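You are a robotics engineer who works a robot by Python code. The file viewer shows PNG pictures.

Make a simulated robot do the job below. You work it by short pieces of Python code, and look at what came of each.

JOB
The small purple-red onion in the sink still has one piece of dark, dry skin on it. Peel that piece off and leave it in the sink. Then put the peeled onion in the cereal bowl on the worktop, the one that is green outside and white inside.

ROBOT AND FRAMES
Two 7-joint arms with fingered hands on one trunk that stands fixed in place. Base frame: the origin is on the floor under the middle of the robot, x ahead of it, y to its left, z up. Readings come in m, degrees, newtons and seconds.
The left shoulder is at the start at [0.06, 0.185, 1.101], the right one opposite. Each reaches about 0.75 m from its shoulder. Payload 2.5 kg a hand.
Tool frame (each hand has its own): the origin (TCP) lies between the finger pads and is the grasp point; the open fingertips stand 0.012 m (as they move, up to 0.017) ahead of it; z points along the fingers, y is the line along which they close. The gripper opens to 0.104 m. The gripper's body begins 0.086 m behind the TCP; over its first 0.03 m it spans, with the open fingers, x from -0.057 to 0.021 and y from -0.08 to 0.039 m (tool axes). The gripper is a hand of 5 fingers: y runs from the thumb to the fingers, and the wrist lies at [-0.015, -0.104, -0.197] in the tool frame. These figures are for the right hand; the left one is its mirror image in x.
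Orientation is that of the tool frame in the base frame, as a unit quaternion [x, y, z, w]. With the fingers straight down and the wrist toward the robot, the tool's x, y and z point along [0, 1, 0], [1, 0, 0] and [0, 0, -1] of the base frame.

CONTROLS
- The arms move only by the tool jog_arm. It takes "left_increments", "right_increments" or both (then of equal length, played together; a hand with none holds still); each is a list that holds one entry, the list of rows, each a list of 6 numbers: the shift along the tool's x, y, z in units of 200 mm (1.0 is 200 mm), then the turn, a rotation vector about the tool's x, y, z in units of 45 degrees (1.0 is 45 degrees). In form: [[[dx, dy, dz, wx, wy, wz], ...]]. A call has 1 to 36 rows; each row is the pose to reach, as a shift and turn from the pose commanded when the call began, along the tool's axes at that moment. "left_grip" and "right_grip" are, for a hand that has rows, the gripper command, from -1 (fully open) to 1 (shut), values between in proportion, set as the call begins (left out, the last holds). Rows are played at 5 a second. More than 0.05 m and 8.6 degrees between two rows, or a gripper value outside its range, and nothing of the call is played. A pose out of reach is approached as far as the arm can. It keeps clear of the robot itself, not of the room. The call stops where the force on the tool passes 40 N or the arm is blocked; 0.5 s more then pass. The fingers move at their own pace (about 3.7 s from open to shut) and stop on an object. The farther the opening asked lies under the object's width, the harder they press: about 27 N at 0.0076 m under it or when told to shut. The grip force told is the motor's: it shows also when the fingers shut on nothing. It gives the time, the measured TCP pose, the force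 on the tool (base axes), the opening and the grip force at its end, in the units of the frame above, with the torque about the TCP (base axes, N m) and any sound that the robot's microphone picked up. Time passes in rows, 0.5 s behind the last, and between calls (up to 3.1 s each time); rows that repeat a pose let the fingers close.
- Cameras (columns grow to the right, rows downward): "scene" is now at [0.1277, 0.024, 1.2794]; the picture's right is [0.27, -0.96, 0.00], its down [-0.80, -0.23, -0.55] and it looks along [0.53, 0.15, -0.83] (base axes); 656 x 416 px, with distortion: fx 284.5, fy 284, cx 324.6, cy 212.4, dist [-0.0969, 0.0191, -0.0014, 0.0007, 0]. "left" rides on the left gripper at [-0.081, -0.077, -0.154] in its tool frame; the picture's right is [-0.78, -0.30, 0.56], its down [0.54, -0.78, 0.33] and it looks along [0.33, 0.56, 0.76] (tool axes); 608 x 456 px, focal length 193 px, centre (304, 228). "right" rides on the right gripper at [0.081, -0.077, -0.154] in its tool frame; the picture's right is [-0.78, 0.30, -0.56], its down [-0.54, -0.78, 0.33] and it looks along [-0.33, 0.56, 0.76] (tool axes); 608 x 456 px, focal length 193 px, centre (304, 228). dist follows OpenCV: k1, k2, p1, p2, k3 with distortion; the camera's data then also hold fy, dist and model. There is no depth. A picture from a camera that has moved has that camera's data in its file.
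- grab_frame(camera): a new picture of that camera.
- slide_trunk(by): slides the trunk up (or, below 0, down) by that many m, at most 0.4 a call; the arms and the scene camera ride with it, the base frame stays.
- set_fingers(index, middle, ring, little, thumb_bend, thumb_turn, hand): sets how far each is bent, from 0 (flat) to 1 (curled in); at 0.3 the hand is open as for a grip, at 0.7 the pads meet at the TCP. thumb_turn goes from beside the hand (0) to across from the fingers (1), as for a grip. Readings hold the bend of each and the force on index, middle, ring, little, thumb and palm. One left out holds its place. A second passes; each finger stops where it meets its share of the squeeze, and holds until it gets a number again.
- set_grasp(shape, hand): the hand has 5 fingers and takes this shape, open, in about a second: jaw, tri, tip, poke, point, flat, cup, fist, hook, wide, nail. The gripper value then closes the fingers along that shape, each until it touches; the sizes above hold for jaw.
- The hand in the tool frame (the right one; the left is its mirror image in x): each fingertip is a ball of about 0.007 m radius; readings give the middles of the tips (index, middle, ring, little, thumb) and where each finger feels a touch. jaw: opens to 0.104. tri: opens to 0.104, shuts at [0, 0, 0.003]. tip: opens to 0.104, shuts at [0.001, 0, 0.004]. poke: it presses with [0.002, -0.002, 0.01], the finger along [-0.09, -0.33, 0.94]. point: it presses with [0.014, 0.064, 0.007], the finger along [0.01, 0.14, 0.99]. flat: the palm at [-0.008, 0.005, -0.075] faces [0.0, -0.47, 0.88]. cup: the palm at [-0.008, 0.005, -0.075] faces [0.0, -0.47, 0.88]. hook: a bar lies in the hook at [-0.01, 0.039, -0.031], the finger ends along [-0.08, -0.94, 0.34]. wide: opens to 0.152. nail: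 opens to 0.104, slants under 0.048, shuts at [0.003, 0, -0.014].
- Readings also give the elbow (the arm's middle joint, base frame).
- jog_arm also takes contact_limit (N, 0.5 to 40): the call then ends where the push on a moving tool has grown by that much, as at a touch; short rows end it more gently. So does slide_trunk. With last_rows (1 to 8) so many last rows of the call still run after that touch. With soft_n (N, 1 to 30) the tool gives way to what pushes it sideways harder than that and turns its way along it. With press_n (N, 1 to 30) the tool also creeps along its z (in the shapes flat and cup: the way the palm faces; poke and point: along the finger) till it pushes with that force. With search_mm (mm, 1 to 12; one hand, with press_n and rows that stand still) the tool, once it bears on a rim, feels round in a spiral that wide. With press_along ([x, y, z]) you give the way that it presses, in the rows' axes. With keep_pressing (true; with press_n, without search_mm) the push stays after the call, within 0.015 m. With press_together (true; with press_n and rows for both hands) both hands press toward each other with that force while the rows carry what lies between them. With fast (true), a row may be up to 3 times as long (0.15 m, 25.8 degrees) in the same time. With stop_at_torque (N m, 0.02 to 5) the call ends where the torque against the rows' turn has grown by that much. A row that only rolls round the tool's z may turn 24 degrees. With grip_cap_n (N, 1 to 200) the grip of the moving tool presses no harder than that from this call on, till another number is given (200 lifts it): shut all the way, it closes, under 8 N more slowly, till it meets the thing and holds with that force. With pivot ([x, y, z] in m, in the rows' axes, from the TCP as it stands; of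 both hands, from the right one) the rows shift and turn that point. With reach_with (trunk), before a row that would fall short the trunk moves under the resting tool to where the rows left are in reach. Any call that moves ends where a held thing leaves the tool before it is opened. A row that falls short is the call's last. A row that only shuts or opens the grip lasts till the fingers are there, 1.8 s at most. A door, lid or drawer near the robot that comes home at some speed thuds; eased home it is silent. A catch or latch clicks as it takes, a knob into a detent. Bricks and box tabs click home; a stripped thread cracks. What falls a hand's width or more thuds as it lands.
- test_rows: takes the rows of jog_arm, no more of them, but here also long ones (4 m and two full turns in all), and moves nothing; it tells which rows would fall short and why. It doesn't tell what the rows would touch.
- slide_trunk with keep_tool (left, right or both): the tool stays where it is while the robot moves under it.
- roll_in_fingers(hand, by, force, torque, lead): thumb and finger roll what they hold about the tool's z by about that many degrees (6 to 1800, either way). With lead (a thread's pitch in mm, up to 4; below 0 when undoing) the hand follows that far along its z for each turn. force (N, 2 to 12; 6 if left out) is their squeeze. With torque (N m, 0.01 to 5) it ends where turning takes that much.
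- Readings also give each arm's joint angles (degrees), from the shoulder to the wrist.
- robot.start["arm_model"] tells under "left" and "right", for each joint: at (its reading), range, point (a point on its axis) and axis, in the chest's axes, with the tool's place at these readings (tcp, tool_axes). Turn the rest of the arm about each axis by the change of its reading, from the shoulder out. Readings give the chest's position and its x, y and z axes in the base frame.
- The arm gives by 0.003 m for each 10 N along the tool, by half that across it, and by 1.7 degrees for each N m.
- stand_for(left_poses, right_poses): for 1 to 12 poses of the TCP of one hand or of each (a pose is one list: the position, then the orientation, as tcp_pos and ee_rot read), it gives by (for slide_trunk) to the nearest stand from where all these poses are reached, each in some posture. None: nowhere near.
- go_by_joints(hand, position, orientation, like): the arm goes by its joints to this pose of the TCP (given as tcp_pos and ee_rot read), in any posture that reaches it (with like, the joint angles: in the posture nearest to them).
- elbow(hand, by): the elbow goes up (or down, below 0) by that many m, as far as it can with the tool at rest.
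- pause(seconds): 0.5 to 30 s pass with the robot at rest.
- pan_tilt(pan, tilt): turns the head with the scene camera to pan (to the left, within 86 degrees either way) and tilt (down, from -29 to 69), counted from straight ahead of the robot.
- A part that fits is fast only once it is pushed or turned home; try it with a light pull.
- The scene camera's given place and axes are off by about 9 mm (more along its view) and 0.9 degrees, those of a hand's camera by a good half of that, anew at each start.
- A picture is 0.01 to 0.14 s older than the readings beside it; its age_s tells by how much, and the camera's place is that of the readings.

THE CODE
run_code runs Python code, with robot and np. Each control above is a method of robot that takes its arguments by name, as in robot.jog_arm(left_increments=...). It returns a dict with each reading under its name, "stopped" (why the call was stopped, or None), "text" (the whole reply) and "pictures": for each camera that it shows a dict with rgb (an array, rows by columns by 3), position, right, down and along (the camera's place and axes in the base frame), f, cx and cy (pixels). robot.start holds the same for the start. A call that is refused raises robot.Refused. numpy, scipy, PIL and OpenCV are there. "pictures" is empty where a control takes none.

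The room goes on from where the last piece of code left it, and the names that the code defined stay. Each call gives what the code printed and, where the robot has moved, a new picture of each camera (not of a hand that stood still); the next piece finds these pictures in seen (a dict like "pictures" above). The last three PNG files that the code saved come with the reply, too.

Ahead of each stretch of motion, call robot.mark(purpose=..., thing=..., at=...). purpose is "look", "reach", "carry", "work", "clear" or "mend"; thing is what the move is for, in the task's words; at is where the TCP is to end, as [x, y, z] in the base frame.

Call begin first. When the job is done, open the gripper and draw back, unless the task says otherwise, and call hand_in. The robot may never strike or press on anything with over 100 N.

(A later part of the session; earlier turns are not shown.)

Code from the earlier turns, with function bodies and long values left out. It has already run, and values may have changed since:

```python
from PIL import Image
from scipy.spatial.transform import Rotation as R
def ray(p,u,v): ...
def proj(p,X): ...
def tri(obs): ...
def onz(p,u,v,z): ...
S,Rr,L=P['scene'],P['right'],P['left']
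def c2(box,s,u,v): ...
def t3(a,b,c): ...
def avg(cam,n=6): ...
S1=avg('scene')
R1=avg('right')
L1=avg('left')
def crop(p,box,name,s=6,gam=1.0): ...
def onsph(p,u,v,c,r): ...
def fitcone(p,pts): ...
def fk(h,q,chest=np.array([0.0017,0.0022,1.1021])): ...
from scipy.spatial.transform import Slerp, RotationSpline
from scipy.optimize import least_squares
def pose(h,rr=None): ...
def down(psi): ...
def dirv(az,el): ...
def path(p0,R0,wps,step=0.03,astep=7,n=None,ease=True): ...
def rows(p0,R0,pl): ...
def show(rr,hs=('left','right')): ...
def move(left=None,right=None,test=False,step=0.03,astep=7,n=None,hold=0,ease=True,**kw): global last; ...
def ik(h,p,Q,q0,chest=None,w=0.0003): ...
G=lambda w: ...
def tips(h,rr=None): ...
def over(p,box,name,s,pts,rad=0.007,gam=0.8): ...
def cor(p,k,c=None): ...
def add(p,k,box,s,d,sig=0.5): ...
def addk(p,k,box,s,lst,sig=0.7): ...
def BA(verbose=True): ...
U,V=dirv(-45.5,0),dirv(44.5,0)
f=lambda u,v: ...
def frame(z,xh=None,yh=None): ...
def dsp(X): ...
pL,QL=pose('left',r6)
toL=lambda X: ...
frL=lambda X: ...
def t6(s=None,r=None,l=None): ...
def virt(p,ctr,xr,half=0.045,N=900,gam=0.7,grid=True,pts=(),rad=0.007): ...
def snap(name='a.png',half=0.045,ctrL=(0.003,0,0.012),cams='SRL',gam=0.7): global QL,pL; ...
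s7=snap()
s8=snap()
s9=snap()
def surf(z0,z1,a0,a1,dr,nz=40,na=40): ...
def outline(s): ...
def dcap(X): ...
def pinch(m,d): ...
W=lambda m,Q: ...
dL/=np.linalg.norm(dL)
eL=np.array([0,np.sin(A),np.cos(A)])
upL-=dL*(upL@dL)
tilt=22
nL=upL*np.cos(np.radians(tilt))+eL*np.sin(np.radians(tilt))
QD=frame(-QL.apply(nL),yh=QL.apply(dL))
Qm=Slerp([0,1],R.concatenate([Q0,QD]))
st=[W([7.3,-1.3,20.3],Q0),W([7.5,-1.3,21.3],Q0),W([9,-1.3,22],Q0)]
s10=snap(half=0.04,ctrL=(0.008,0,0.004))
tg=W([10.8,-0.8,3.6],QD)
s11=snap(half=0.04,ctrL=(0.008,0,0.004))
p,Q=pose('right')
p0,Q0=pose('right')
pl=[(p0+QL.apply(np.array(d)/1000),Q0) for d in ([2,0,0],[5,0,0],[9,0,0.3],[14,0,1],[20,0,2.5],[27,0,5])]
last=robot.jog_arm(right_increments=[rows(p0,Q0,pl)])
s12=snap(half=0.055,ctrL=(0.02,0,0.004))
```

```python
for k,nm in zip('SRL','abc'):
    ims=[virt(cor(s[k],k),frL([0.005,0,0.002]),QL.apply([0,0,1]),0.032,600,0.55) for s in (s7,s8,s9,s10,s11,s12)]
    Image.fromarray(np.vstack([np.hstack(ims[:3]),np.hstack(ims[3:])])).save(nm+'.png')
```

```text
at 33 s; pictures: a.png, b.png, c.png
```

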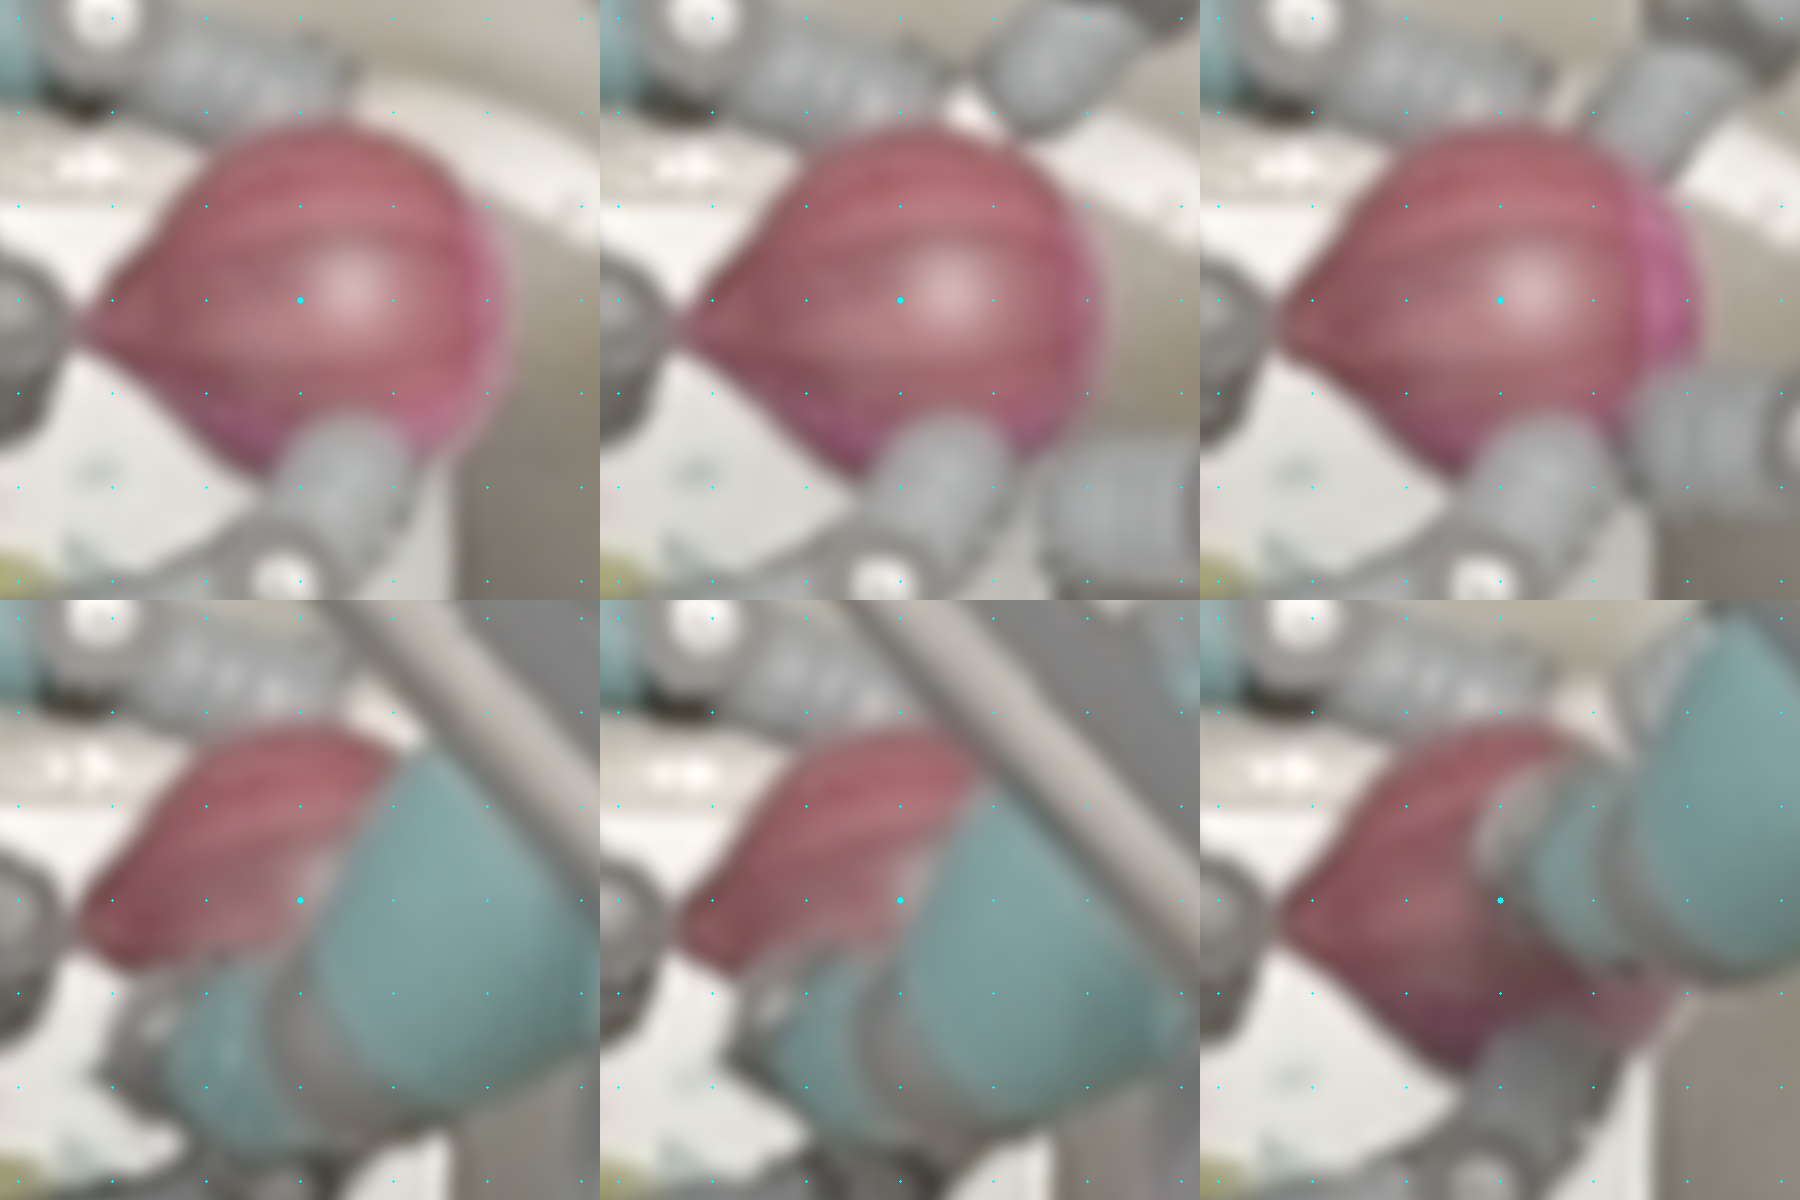

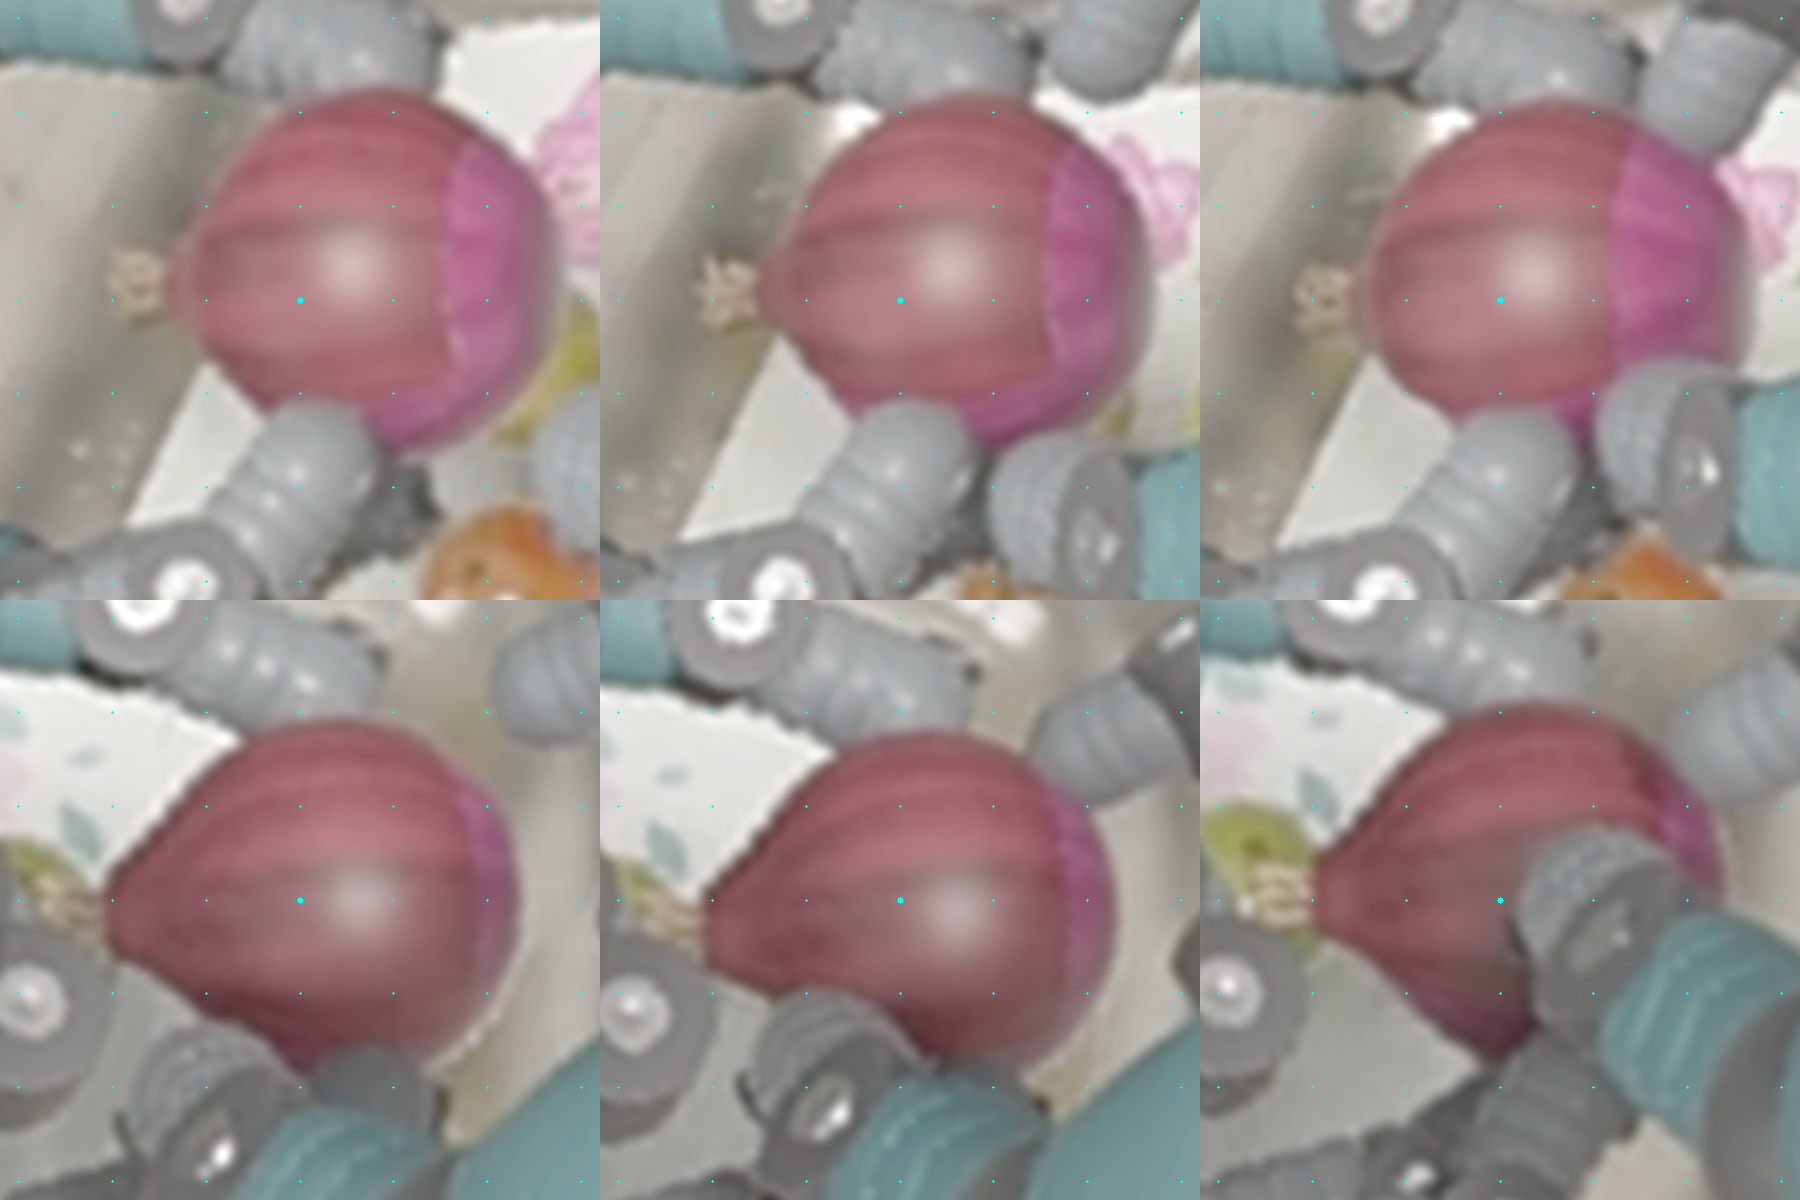

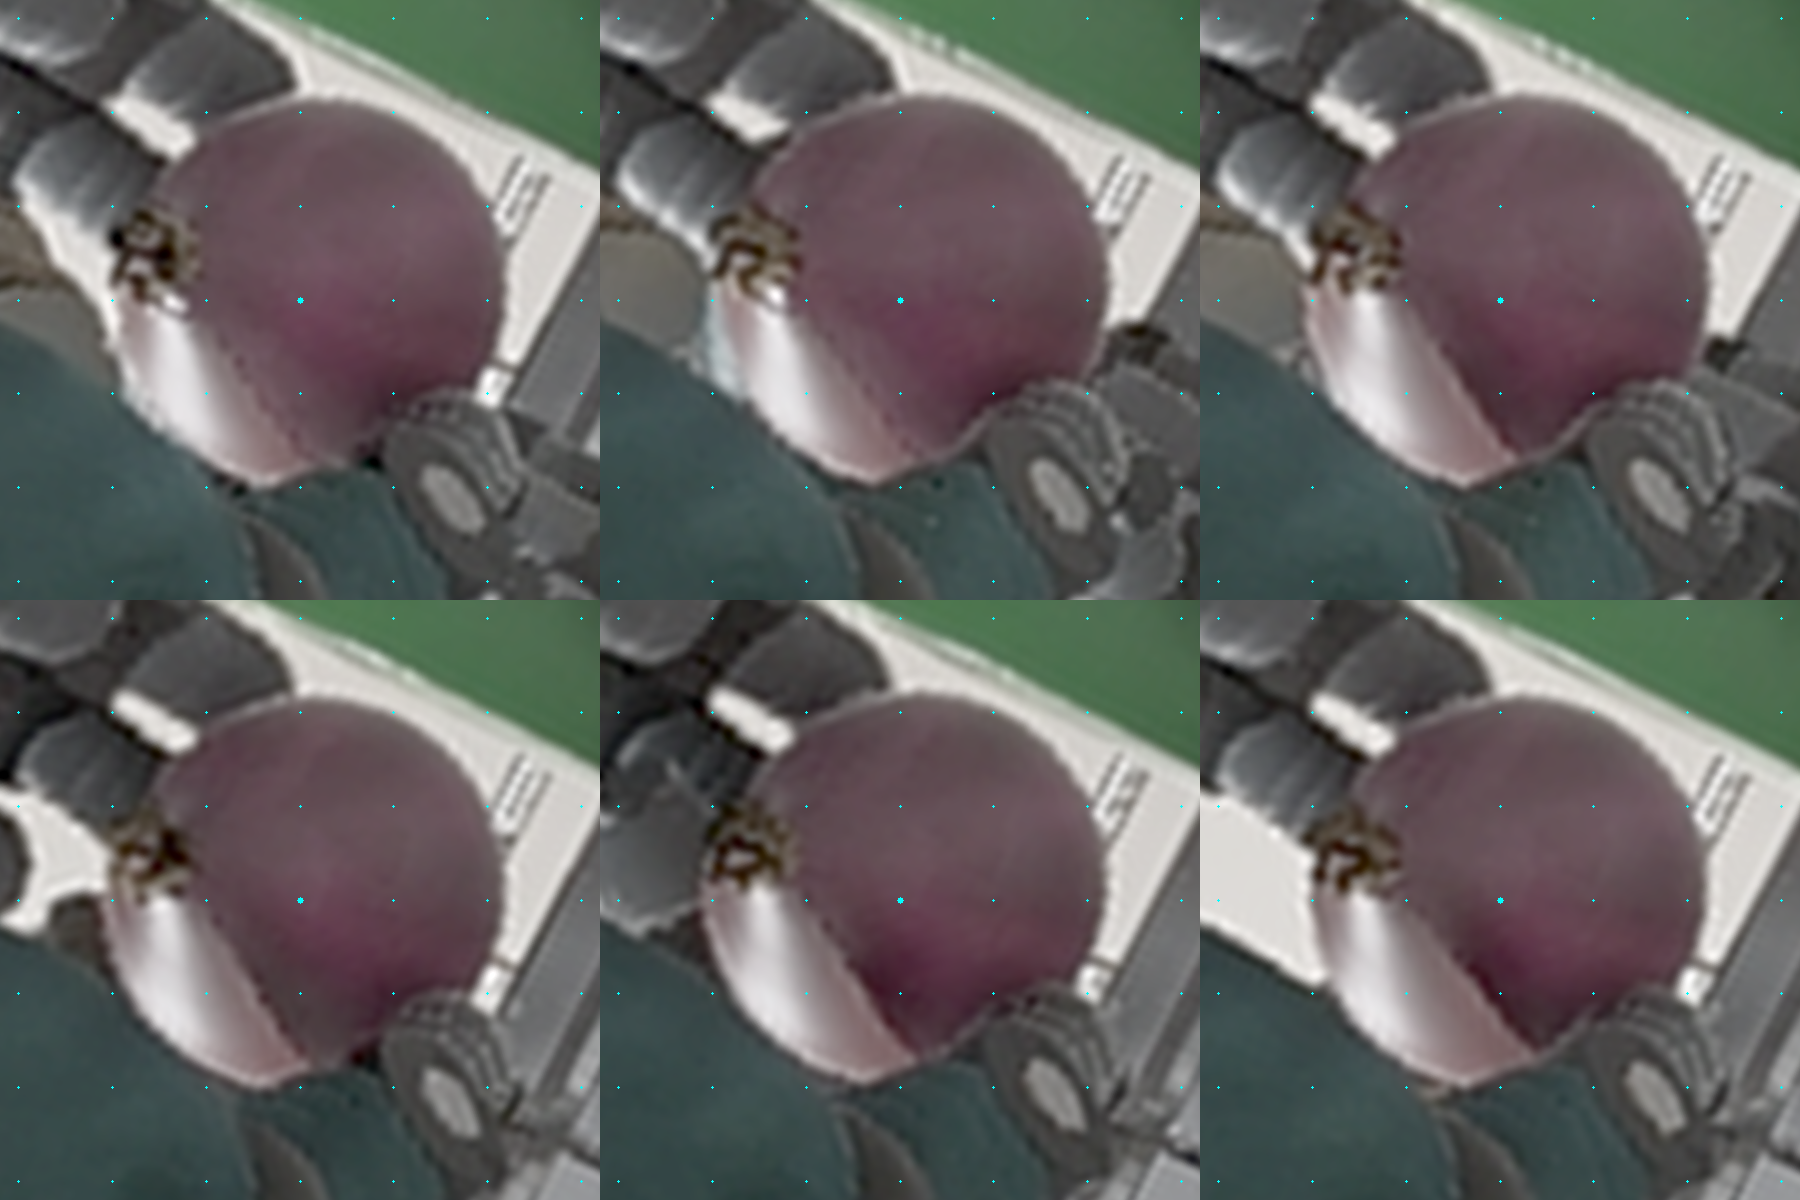

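```python
p0,Q0=pose('right')
ms=[[31,-1.8,6.5],[29,-1.4,5],[26,-1.2,4.2],[21,-1.2,4.0],[15,-1.1,4.0],[10,-1.0,4.0],[7.2,-1.0,4.0]]
pl=[W(m,QD) for m in ms]
robot.mark(purpose="mend",thing="loosened dry skin",at=[float(x) for x in pl[-1][0]])
last=robot.jog_arm(right_increments=[rows(p0,Q0,pl)],right_grip=G(0.043)); show(last,['right'])
s13=snap(half=0.04,ctrL=(0.008,0,0.004))
```

```text
t 34.4 stopped None {}
right {'tcp_pos': [0.3431, 0.2821, 0.9708], 'ee_rot': [0.591, 0.717, 0.276, -0.245], 'contact_force': [-0.4, 0.2, 0.7], 'torque': [0.01, -0.04, -0.03], 'grip_width': 0.0422, 'grasp_force': 0.1, 'shape': 'tip', 'bend': [0.53, 0.93, 0.95, 0.96, 0.54, 1.0], 'finger forces': [0.0, 0.0, 0.0, 0.0, 0.0, 0.0], 'fingertips': [[0.0003, 0.0289, 0.0041], [-0.0079, -0.0038, -0.0476], [-0.0234, -0.0063, -0.0553], [-0.0375, -0.0079, -0.0621], [0.0004, -0.0288, 0.0036]], 'joint angles': [90.0, -8.6, -91.4, 103.8, -147.1, 67.5, -50.4], 'elbow': [0.3254, -0.1245, 1.0992]}
right tips in L [[  7.4 -22.2  24.6]
 [  8.9  19.4 -15.3]]
at 34 s; pictures: scene, right, a.png
```

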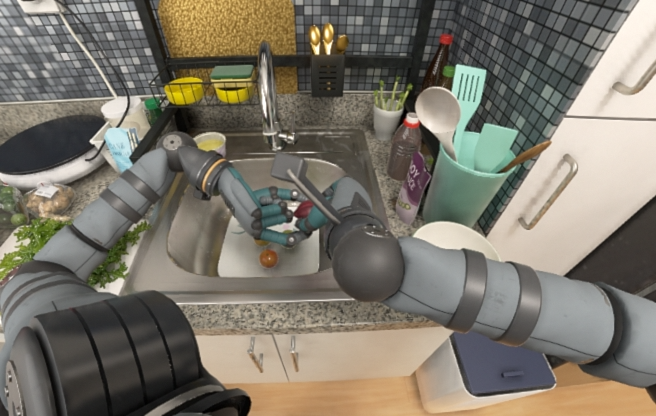

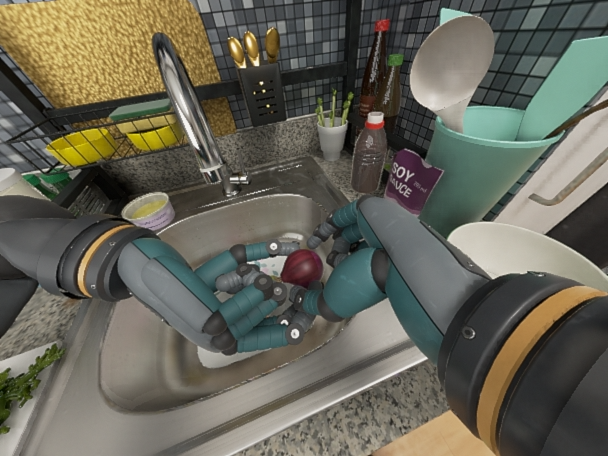

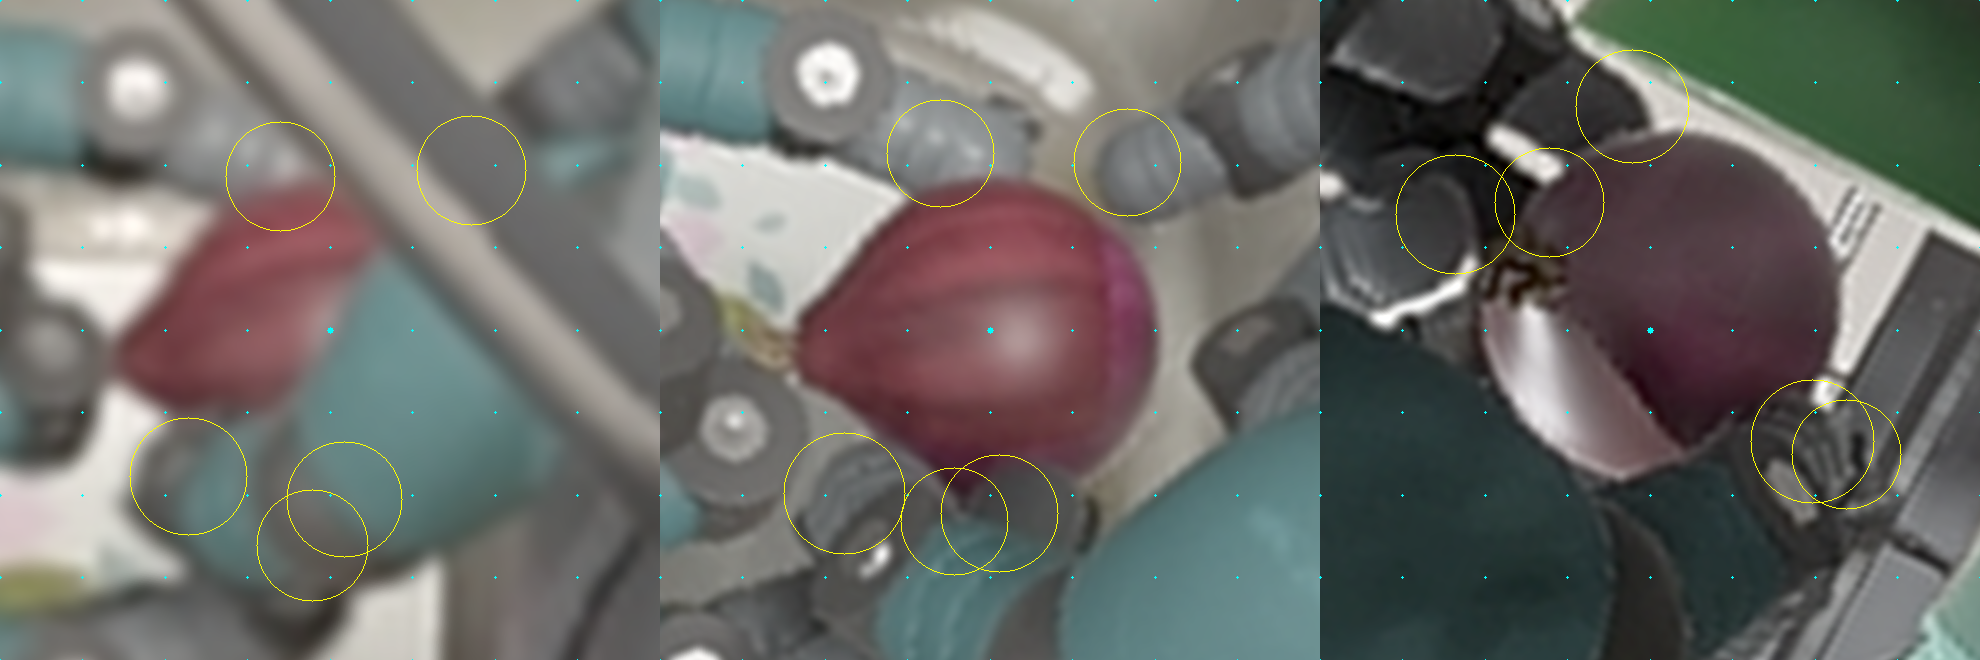

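```python
dL2=np.array([-0.075,-np.cos(np.radians(43)),np.sin(np.radians(43))]); dL2/=np.linalg.norm(dL2)
nL2=nL-dL2*(nL@dL2)
QD2=frame(-QL.apply(nL2),yh=QL.apply(dL2))
p0,Q0=pose('right'); tg=W([6.2,-1.6,3.3],QD2)
last=robot.jog_arm(right_increments=[rows(p0,Q0,[tg]*4)],right_grip=G(0.025),grip_cap_n=4); show(last)
s14=snap(half=0.04,ctrL=(0.008,0,0.004))
p,Q=pose('right')
print([ (toL(p+Q.apply(t))*1000).round(1) for t in last.get('right_touch',[]) if t])
```

```text
t 35.6 stopped None {}
left {'tcp_pos': [0.3387, 0.2895, 0.9608], 'ee_rot': [0.679, -0.351, 0.639, 0.085], 'contact_force': [-1.3, 0.1, -1.0], 'mean force': [-0.66, 0.15, -0.74], 'torque': [0.02, -0.01, -0.05], 'grip_width': 0.0318, 'grasp_force': 14.2, 'shape': 'tri', 'bend': [0.58, 0.59, 1.0, 1.0, 0.57, 1.0], 'finger forces': [7.6, 5.3, 0.0, 0.0, 11.8, 0.0], 'fingertips': [[-0.0092, 0.0212, 0.0034], [0.008, 0.0222, 0.0035], [0.0249, -0.0046, -0.0661], [0.0369, -0.0048, -0.0703], [-0.0006, -0.0253, 0.0021]], 'touch': [[-0.0074, 0.0183, 0.0055], [0.0066, 0.0176, 0.0047], None, None, [0.0002, -0.0203, 0.0039]], 'joint angles': [144.5, 122.5, -131.2, 108.1, 135.2, -85.2, -172.2], 'elbow': [-0.0059, 0.4211, 0.987]}
right {'tcp_pos': [0.3424, 0.2857, 0.9694], 'ee_rot': [0.588, 0.722, 0.255, -0.261], 'contact_force': [1.4, 0.3, -0.8], 'mean force': [0.66, 0.48, 0.28], 'torque': [-0.03, -0.02, 0.0], 'grip_width': 0.0314, 'grasp_force': 4.0, 'shape': 'tip', 'bend': [0.56, 0.96, 0.98, 0.99, 0.57, 1.0], 'finger forces': [4.0, 0.0, 0.1, 0.0, 3.2, 0.0], 'fingertips': [[0.0007, 0.0239, 0.0044], [-0.0073, -0.0046, -0.0522], [-0.0243, -0.0071, -0.0596], [-0.0356, -0.0078, -0.066], [-0.0007, -0.0256, 0.0031]], 'touch': [[-0.0009, 0.0199, 0.0038], None, None, None, [-0.0006, -0.0196, 0.0034]], 'joint angles': [90.1, -8.2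, -90.4, 101.9, -142.9, 64.4, -53.5], 'elbow': [0.3241, -0.1295, 1.1025]}
right tips in L [[  3.6 -21.   18.1]
 [  7.8  16.2 -14.3]]
[array([  3.9, -16.9,  16.6]), array([  7.2,  11.7, -10.4])]
at 36 s; pictures: scene, right, a.png
```

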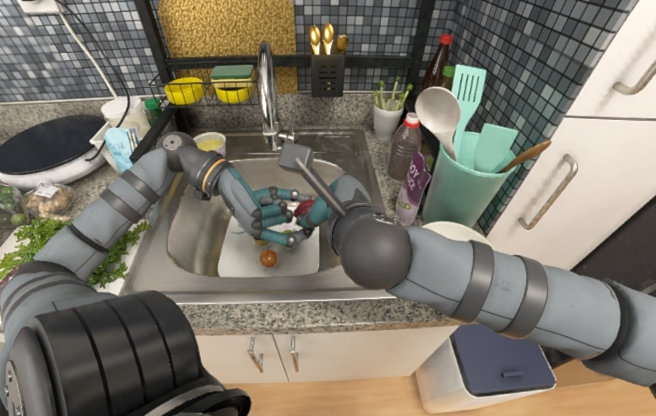

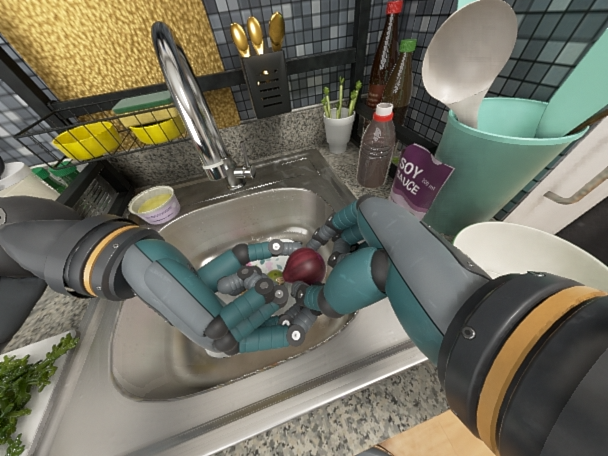

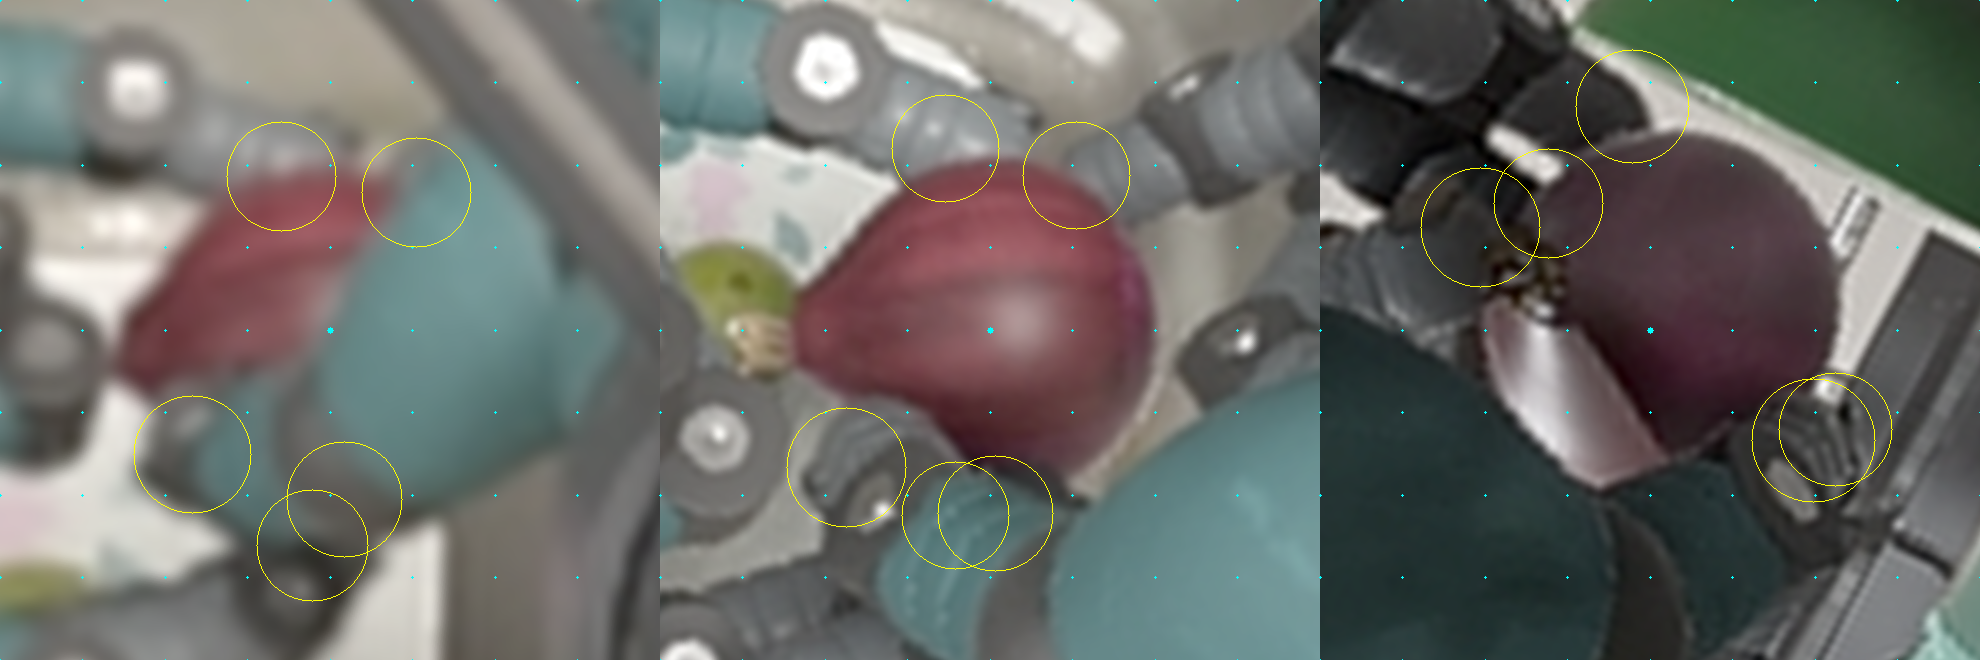

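```python
p0,Q0=pose('right')
pl=[(p0+QL.apply(np.array(d)/1000),Q0) for d in ([1.5,0,0],[4,0,0],[7,0,0],[11,0,0.3],[16,0,1],[22,0,2.5],[30,0,5])]
robot.mark(purpose="work",thing="loosened dry skin",at=[float(x) for x in pl[-1][0]])
last=robot.jog_arm(right_increments=[rows(p0,Q0,pl)]); show(last)
s15=snap(half=0.055,ctrL=(0.02,0,0.004))
```

```text
t 37.2 stopped stopped in row 7 (right hand): the held thing left the tool; the commanded pose is now the measured one {}
left {'tcp_pos': [0.3389, 0.2895, 0.9611], 'ee_rot': [0.679, -0.352, 0.639, 0.084], 'contact_force': [-0.1, 0.5, 0.7], 'torque': [0.02, 0.0, -0.01], 'grip_width': 0.0318, 'grasp_force': 14.1, 'shape': 'tri', 'bend': [0.58, 0.58, 1.0, 1.0, 0.57, 1.0], 'finger forces': [7.2, 5.0, 0.0, 0.0, 12.0, 0.0], 'fingertips': [[-0.0092, 0.0212, 0.0034], [0.008, 0.0222, 0.0035], [0.0249, -0.0046, -0.0661], [0.0369, -0.0048, -0.0703], [0.0, -0.0249, 0.0028]], 'touch': [[-0.0079, 0.0185, 0.0055], [0.0072, 0.0176, 0.0047], None, None, [-0.0001, -0.0195, 0.0039]], 'joint angles': [144.5, 122.4, -131.3, 108.1, 135.2, -85.2, -172.2], 'elbow': [-0.0059, 0.4211, 0.987]}
right {'tcp_pos': [0.3445, 0.276, 0.9911], 'ee_rot': [0.588, 0.722, 0.255, -0.261], 'contact_force': [0.1, -0.4, 0.0], 'torque': [0.0, 0.01, -0.01], 'grip_width': 0.0224, 'grasp_force': 0.0, 'shape': 'tip', 'bend': [0.6, 0.96, 0.97, 0.99, 0.61, 1.0], 'finger forces': [0.0, 0.0, 0.0, 0.1, 0.1, 0.0], 'fingertips': [[0.0001, 0.0183, 0.0039], [-0.0088, -0.0036, -0.051], [-0.0251, -0.0068, -0.0597], [-0.037, -0.0069, -0.0644], [-0.0001, -0.0201, 0.0026]], 'joint angles': [92.7, -5.9, -87.6, 104.1, -139.1, 65.5, -55.0], 'elbow': [0.3274, -0.1374, 1.1133]}
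right tips in L [[ 27.5 -17.6  18.2]
 [ 31.5  10.8  -7.4]]
at 37 s; pictures: scene, right, a.png
```

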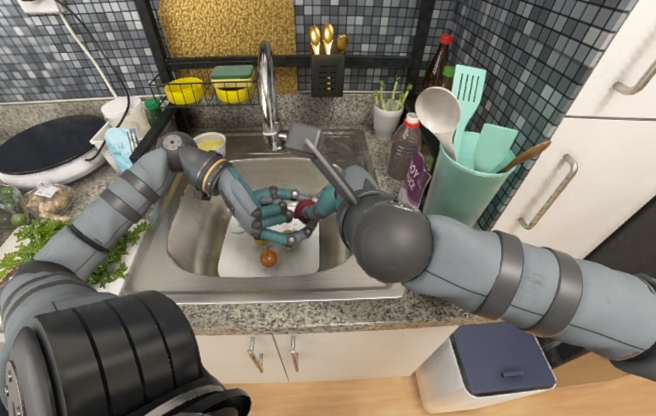

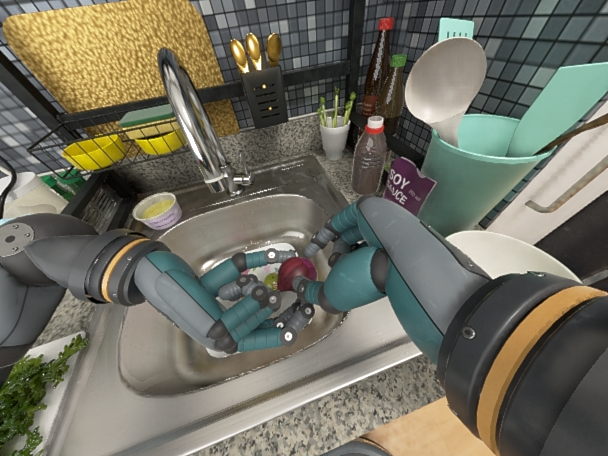

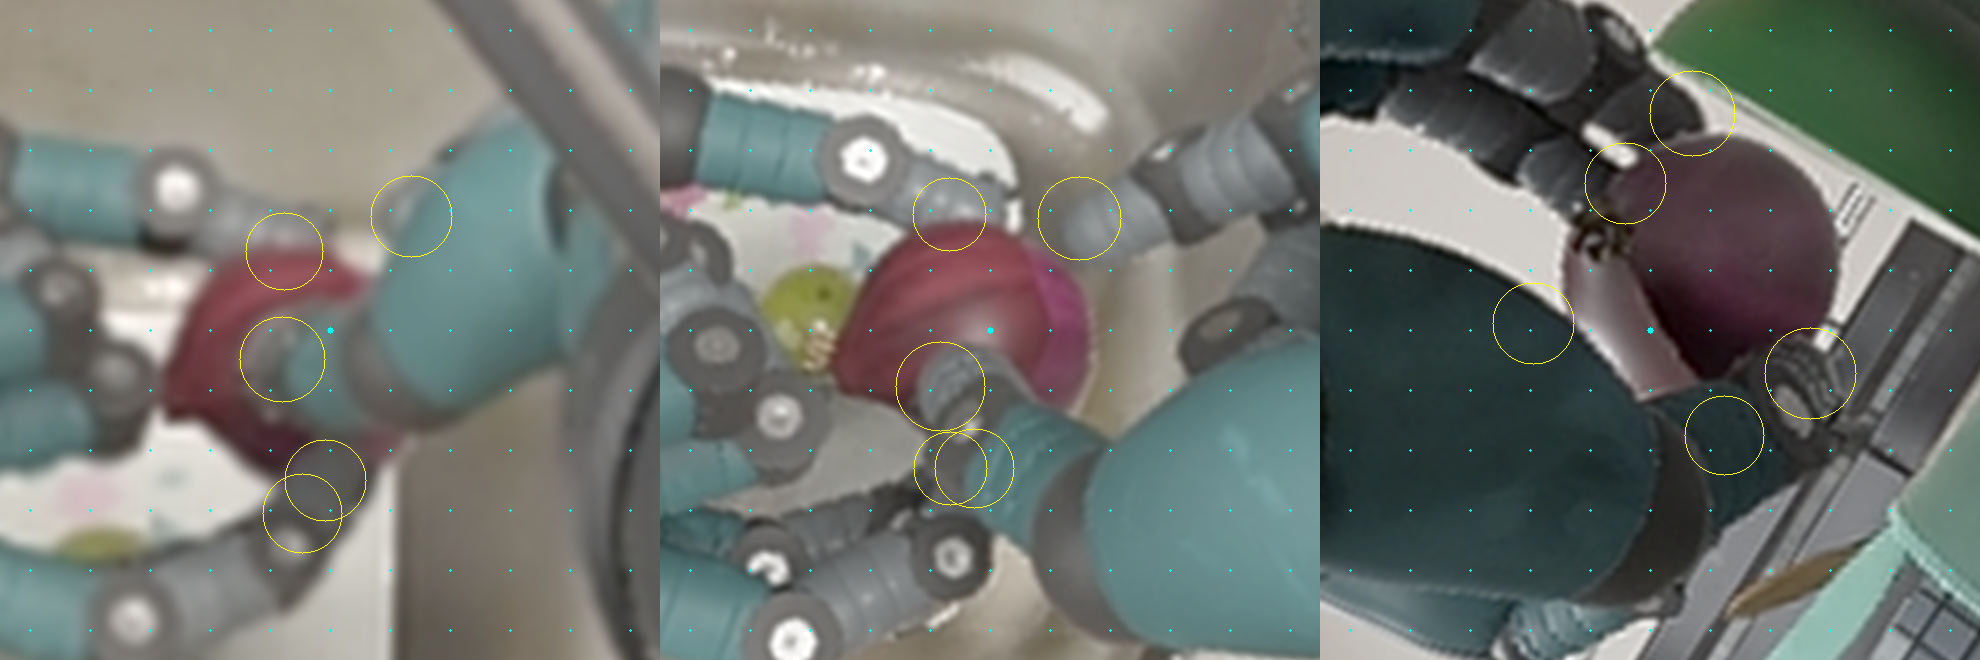

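```python
Sc,S1c,Rc,Lc=cor(S,'S'),cor(S1,'S'),cor(R1,'R'),cor(L1,'L')
print('fridge handle low',tri([(Sc,1052/2,372/2),(Rc,995/2,443/2)]))
print('cab handle lo',tri([(Sc,793/2,218/2),(Rc,591/2,417/2)]),'hi',tri([(Sc,831/2,72/2),(Rc,659/2,361/2)]))
print('counter corner',onz(S1c,522,312,0.865))
def circfit(obs,x0):
    def f(x):
        return [np.linalg.norm(onz(p,u,v,x[2])[:2]-x[:2])-x[3] for p,u,v in obs]
    s=least_squares(f,x0); return s.x,np.abs(s.fun).max()
ob=[(S1c,*c2((130,0),3,*q)) for q in [(838,745),(870,685),(940,664),(1040,700),(1115,810),(1080,880),(1000,897),(900,850)]]+[(Rc,*c2((0,0),2,*q)) for q in [(427,505),(495,440),(562,510),(495,573)]]+[(Lc,*c2((0,0),2,*q)) for q in [(818,260),(950,170),(1005,205),(875,300),(880,188),(960,265)]]
bowl,e=circfit(ob,[0.453,0.072,0.93,0.075]); print('bowl',bowl,e)
ob=[(S1c,*c2((130,0),3,*q)) for q in [(930,440),(960,485),(1020,517),(1090,530),(1020,397)]]+[(Rc,*c2((0,0),2,*q)) for q in [(487,330),(520,375),(560,393),(595,345),(570,298),(530,281)]]+[(Lc,*c2((0,0),2,*q)) for q in [(705,197),(760,178),(805,135),(760,95),(720,122)]]
print('holder',circfit(ob,[0.575,0.135,1.02,0.07]))
def dsink(X):
    u,v=X@U,X@V; rr=0.11; q=np.abs([u+0.055,v-0.559])-[0.19-rr,0.173-rr]
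    ins=rr-(np.linalg.norm(np.maximum(q,0))+min(max(q),0)); h=X[2]-0.867
    return h if ins<0 else (np.hypot(ins,h) if h>0 else min(ins+0.15*h,X[2]-0.762))
HB=np.array([[-0.081,-0.077,-0.16,0.028],[0.015,-0.104,-0.197,0.04],[0.015,-0.06,-0.14,0.035],[0.04,-0.02,-0.11,0.02],[0.04,0.02,-0.08,0.02],[0,0.04,-0.065,0.02],[0,0.045,-0.03,0.018],[0,-0.04,-0.06,0.016],[0,0,0.005,0.021]])
def chk(h,pl):
    q=np.array(last[h+'_joint angles']); m=np.array([1 if h=='left' else -1,1,1])
    for p,Q in pl:
        q,e=ik(h,p,Q,q); pts=fk(h,q)[2]; B=p+Q.apply(HB[:,:3]*m); rr=HB[:,3]
        B=np.vstack([B]+[pts[3]+(pts[5]-pts[3])*t for t in (0,.33,.66)]); rr=np.r_[rr,.055,.045,.04]
        ds=[dsink(b)-r_ for b,r_ in zip(B,rr)]; dp=[dsp(b)-r_-0.015 for b,r_ in zip(B,rr)]
        print(p.round(3),q.round(0),round(e,2),'el',pts[3].round(3),'sink',round(min(ds),3),np.argmin(ds),'tap',round(min(dp),3),'g',Q.inv().apply([0,0,-1]).round(2))
p0,Q0=pose('left'); Qb=down(-25); Qm=Slerp([0,1],R.concatenate([Q0,Qb]))
PD=lambda u,v,z:u*U+v*V+[0,0,z]
wpL=[(PD(0.02,0.465,0.90),Qm(0.08)),(PD(0.005,0.485,0.825),Qm(0.22)),(PD(0.0,0.49,0.80),Qm(0.5)),(PD(0.0,0.495,0.80),Qm(0.95))]
chk('left',path(p0,Q0,wpL))
t=move(left=wpL,test=True)
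```

```text
fridge handle low (array([0.2595, 0.0384, 1.2721]), [array([-144.6, -318.3]), array([-35.3, 380.8])])
cab handle lo (array([0.6472, 0.0093, 0.9064]), [array([-0.3,  0.2]), array([ 0.3, -0. ])]) hi (array([0.6537, 0.0089, 1.0535]), [array([-0.5,  0.4]), array([ 0.4, -0.1])])
counter corner [ 0.4847 -0.063   0.865 ]
bowl [0.459  0.0726 0.926  0.0739] 0.005252065022362015
holder (array([0.6034, 0.1332, 1.0265, 0.0661]), np.float64(0.004497626536449098))
[0.341 0.295 0.946] [ 146.  124. -134.  106.  133.  -85. -172.] 0.0 el [-0.007  0.417  0.98 ] sink 0.054 6 tap 0.083 g [-0.93  0.31  0.19]
[0.343 0.301 0.929] [ 146.  125. -136.  105.  132.  -85. -172.] 0.0 el [-0.009  0.413  0.974] sink 0.041 6 tap 0.084 g [-0.94  0.28  0.21]
[0.345 0.308 0.91 ] [ 147.  127. -138.  103.  130.  -84. -172.] 0.0 el [-0.011  0.409  0.967] sink 0.028 6 tap 0.087 g [-0.94  0.24  0.23]
[0.346 0.316 0.888] [ 146.  128. -140.  100.  129.  -82. -172.] 0.0 el [-0.014  0.405  0.963] sink 0.018 6 tap 0.094 g [-0.94  0.2   0.26]
[0.348 0.325 0.861] [ 147.  129. -143.   97.  128.  -80. -171.] 0.0 el [-0.017  0.401  0.958] sink 0.01 5 tap 0.106 g [-0.94  0.14  0.3 ]
[0.349 0.333 0.835] [ 147.  131. -146.   95.  127.  -77. -170.] 0.0 el [-0.019  0.397  0.954] sink 0.012 5 tap 0.119 g [-0.93  0.09  0.35]
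[0.349 0.337 0.823] [ 146.  131. -146.   95.  127.  -74. -166.] 0.0 el [-0.023  0.395  0.952] sink 0.013 5 tap 0.126 g [-0.92  0.04  0.4 ]
[0.349 0.339 0.816] [ 144.  132. -146.   97.  126.  -70. -160.] 0.0 el [-0.029  0.393  0.954] sink 0.007 0 tap 0.127 g [-0.89 -0.02  0.45]
[0.349 0.34  0.81 ] [ 142.  132. -146.   99.  125.  -65. -154.] 0.0 el [-0.035  0.393  0.956] sink -0.001 0 tap 0.127 g [-0.86 -0.06  0.51]
[0.349 0.342 0.805] [ 140.  132. -146.  101.  124.  -61. -147.] 0.0 el [-0.04   0.393  0.96 ] sink -0.008 0 tap 0.125 g [-0.82 -0.11  0.57]
[0.349 0.343 0.802] [ 137.  131. -146.  104.  123.  -56. -139.] 0.0 el [-0.044  0.395  0.966] sink -0.015 0 tap 0.122 g [-0.77 -0.14  0.63]
[0.349 0.343 0.8  ] [ 135.  130. -145.  106.  121.  -51. -131.] 0.0 el [-0.046  0.399  0.975] sink -0.022 0 tap 0.118 g [-0.71 -0.17  0.68]
[0.35  0.344 0.8  ] [ 132.  128. -144.  109.  120.  -46. -121.] 0.0 el [-0.047  0.405  0.986] sink -0.027 0 tap 0.113 g [-0.65 -0.19  0.74]
[0.35  0.344 0.8  ] [ 128.  125. -143.  111.  117.  -41. -111.] 0.0 el [-0.045  0.412  0.999] sink -0.032 0 tap 0.108 g [-0.58 -0.2   0.79]
[0.35  0.345 0.8  ] [ 125.  122. -142.  113.  115.  -37. -101.] 0.0 el [-0.041  0.42   1.013] sink -0.02 0 tap 0.103 g [-0.52 -0.21  0.83]
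[0.35  0.346 0.8  ] [ 121.  119. -141.  114.  111.  -33.  -90.] 0.0 el [-0.035  0.427  1.027] sink -0.008 0 tap 0.098 g [-0.45 -0.2   0.87]
[0.351 0.346 0.8  ] [ 117.  116. -138.  116.  107.  -30.  -78.] 0.0 el [-0.027  0.434  1.04 ] sink 0.004 0 tap 0.093 g [-0.38 -0.19  0.9 ]
[0.351 0.346 0.8  ] [ 115.  113. -136.  116.  102.  -29.  -65.] 0.0 el [-0.019  0.439  1.05 ] sink 0.012 8 tap 0.089 g [-0.32 -0.17  0.93]
[0.351 0.347 0.8  ] [ 113.  111. -134.  117.   97.  -29.  -54.] 0.0 el [-0.012  0.442  1.057] sink 0.012 8 tap 0.085 g [-0.25 -0.15  0.95]
[0.352 0.347 0.8  ] [ 112.  109. -133.  117.   93.  -30.  -44.] 0.0 el [-0.005  0.445  1.062] sink 0.012 8 tap 0.082 g [-0.2  -0.13  0.97]
[0.352 0.347 0.8  ] [ 111.  107. -132.  117.   90.  -32.  -35.] 0.0 el [0.002 0.447 1.065] sink 0.012 8 tap 0.079 g [-0.15 -0.1   0.98]
[0.353 0.347 0.8  ] [ 111.  106. -132.  116.   88.  -33.  -28.] 0.0 el [0.008 0.449 1.068] sink 0.012 8 tap 0.077 g [-0.1  -0.08  0.99]
[0.353 0.347 0.8  ] [ 111.  105. -131.  116.   87.  -35.  -23.] 0.0 el [0.014 0.45  1.07 ] sink 0.012 8 tap 0.073 g [-0.07 -0.05  1.  ]
23 every row is in reach
left fingertips at the last pose, as now bent (base frame): [[0.368, 0.329, 0.796], [0.377, 0.344, 0.797], [0.356, 0.37, 0.866], [0.361, 0.38, 0.872], [0.332, 0.36, 0.795]]
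at 37 s; pictures: scene
```

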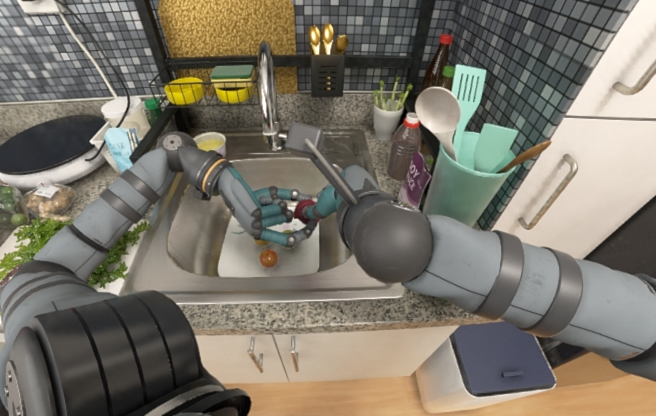

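```python
hT=np.array([0,0.604,0.797])
def ori(az,el,roll):
    return down(az)*R.from_euler('x',-(el+52.85),degrees=True)*R.from_rotvec(hT/np.linalg.norm(hT)*np.radians(roll))
s=least_squares(lambda x:(ori(*x)*Q0.inv()).as_rotvec(),[-72,-20,100]); print(s.x,s.cost)
def clr(p,Q):
    B=p+Q.apply(HB[:,:3]); return min(min(dsink(b)-r_,dsp(b)-r_-0.025) for b,r_ in zip(B,HB[:,3]))
for roll in (90,75,60,45,30,15):
    best=[]
    for az in (-75,-65,-55,-45,-35):
        for el in (-30,-40,-50,-58):
            Q=ori(az,el,roll)
            for u,v in ((0,0.485),(0,0.5),(0.02,0.485),(0.02,0.5)):
                for z in (0.805,0.82,0.835,0.85):
                    cc=clr(PD(u,v,z),Q)
                    if cc>0.02: best.append((z,-round(cc,3),az,el,u,v,Q.inv().apply([0,0,-1]).round(2).tolist())); break
    best.sort(); print(roll); [print('   ',b) for b in best[:7]]
```

```text
[-72.002  -19.7521 100.1056] 3.585111650810505e-24
90
    (0.805, np.float64(-0.02), -75, -30, 0, 0.485, [-0.87, 0.3, 0.4])
    (0.805, np.float64(-0.02), -75, -30, 0, 0.5, [-0.87, 0.3, 0.4])
    (0.805, np.float64(-0.02), -75, -30, 0.02, 0.485, [-0.87, 0.3, 0.4])
    (0.805, np.float64(-0.02), -75, -30, 0.02, 0.5, [-0.87, 0.3, 0.4])
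    (0.805, np.float64(-0.02), -65, -30, 0.02, 0.5, [-0.87, 0.3, 0.4])
    (0.805, np.float64(-0.02), -55, -30, 0.02, 0.5, [-0.87, 0.3, 0.4])
    (0.82, np.float64(-0.034), -75, -50, 0, 0.5, [-0.64, 0.46, 0.61])
75
    (0.82, np.float64(-0.034), -75, -40, 0, 0.5, [-0.74, 0.23, 0.63])
    (0.82, np.float64(-0.034), -75, -40, 0.02, 0.5, [-0.74, 0.23, 0.63])
    (0.82, np.float64(-0.034), -75, -30, 0.02, 0.5, [-0.84, 0.12, 0.53])
    (0.82, np.float64(-0.033), -75, -50, 0, 0.5, [-0.62, 0.33, 0.71])
    (0.82, np.float64(-0.032), -65, -30, 0.02, 0.5, [-0.84, 0.12, 0.53])
    (0.82, np.float64(-0.03), -65, -40, 0, 0.5, [-0.74, 0.23, 0.63])
    (0.82, np.float64(-0.03), -65, -40, 0.02, 0.5, [-0.74, 0.23, 0.63])
60
    (0.82, np.float64(-0.034), -75, -30, 0.02, 0.5, [-0.75, -0.04, 0.66])
    (0.82, np.float64(-0.034), -65, -30, 0.02, 0.5, [-0.75, -0.04, 0.66])
    (0.82, np.float64(-0.033), -75, -40, 0, 0.5, [-0.66, 0.08, 0.74])
    (0.82, np.float64(-0.033), -65, -40, 0, 0.5, [-0.66, 0.08, 0.74])
    (0.82, np.float64(-0.033), -65, -40, 0.02, 0.5, [-0.66, 0.08, 0.74])
    (0.82, np.float64(-0.033), -55, -40, 0.02, 0.5, [-0.66, 0.08, 0.74])
    (0.82, np.float64(-0.033), -55, -30, 0.02, 0.5, [-0.75, -0.04, 0.66])
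45
    (0.82, np.float64(-0.033), -75, -40, 0, 0.5, [-0.54, -0.04, 0.84])
    (0.82, np.float64(-0.033), -75, -30, 0.02, 0.485, [-0.61, -0.19, 0.77])
    (0.82, np.float64(-0.033), -75, -30, 0.02, 0.5, [-0.61, -0.19, 0.77])
    (0.82, np.float64(-0.033), -65, -50, 0, 0.5, [-0.45, 0.1, 0.89])
    (0.82, np.float64(-0.033), -65, -40, 0, 0.5, [-0.54, -0.04, 0.84])
    (0.82, np.float64(-0.033), -65, -40, 0.02, 0.5, [-0.54, -0.04, 0.84])
    (0.82, np.float64(-0.033), -65, -30, 0.02, 0.5, [-0.61, -0.19, 0.77])
30
    (0.82, np.float64(-0.033), -75, -30, 0, 0.485, [-0.43, -0.3, 0.85])
    (0.82, np.float64(-0.033), -75, -30, 0, 0.5, [-0.43, -0.3, 0.85])
    (0.82, np.float64(-0.033), -75, -30, 0.02, 0.485, [-0.43, -0.3, 0.85])
    (0.82, np.float64(-0.033), -65, -30, 0, 0.5, [-0.43, -0.3, 0.85])
    (0.82, np.float64(-0.033), -65, -30, 0.02, 0.485, [-0.43, -0.3, 0.85])
    (0.82, np.float64(-0.033), -65, -30, 0.02, 0.5, [-0.43, -0.3, 0.85])
    (0.82, np.float64(-0.032), -75, -40, 0, 0.485, [-0.38, -0.14, 0.91])
15
    (0.82, np.float64(-0.032), -75, -30, 0, 0.485, [-0.22, -0.36, 0.9])
    (0.82, np.float64(-0.032), -75, -30, 0, 0.5, [-0.22, -0.36, 0.9])
    (0.82, np.float64(-0.032), -65, -40, 0, 0.485, [-0.2, -0.2, 0.96])
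    (0.82, np.float64(-0.032), -65, -30, 0, 0.485, [-0.22, -0.36, 0.9])
    (0.82, np.float64(-0.032), -65, -30, 0, 0.5, [-0.22, -0.36, 0.9])
    (0.82, np.float64(-0.032), -65, -30, 0.02, 0.485, [-0.22, -0.36, 0.9])
    (0.82, np.float64(-0.032), -65, -30, 0.02, 0.5, [-0.22, -0.36, 0.9])
at 37 s; pictures: none, as the robot has not moved
```

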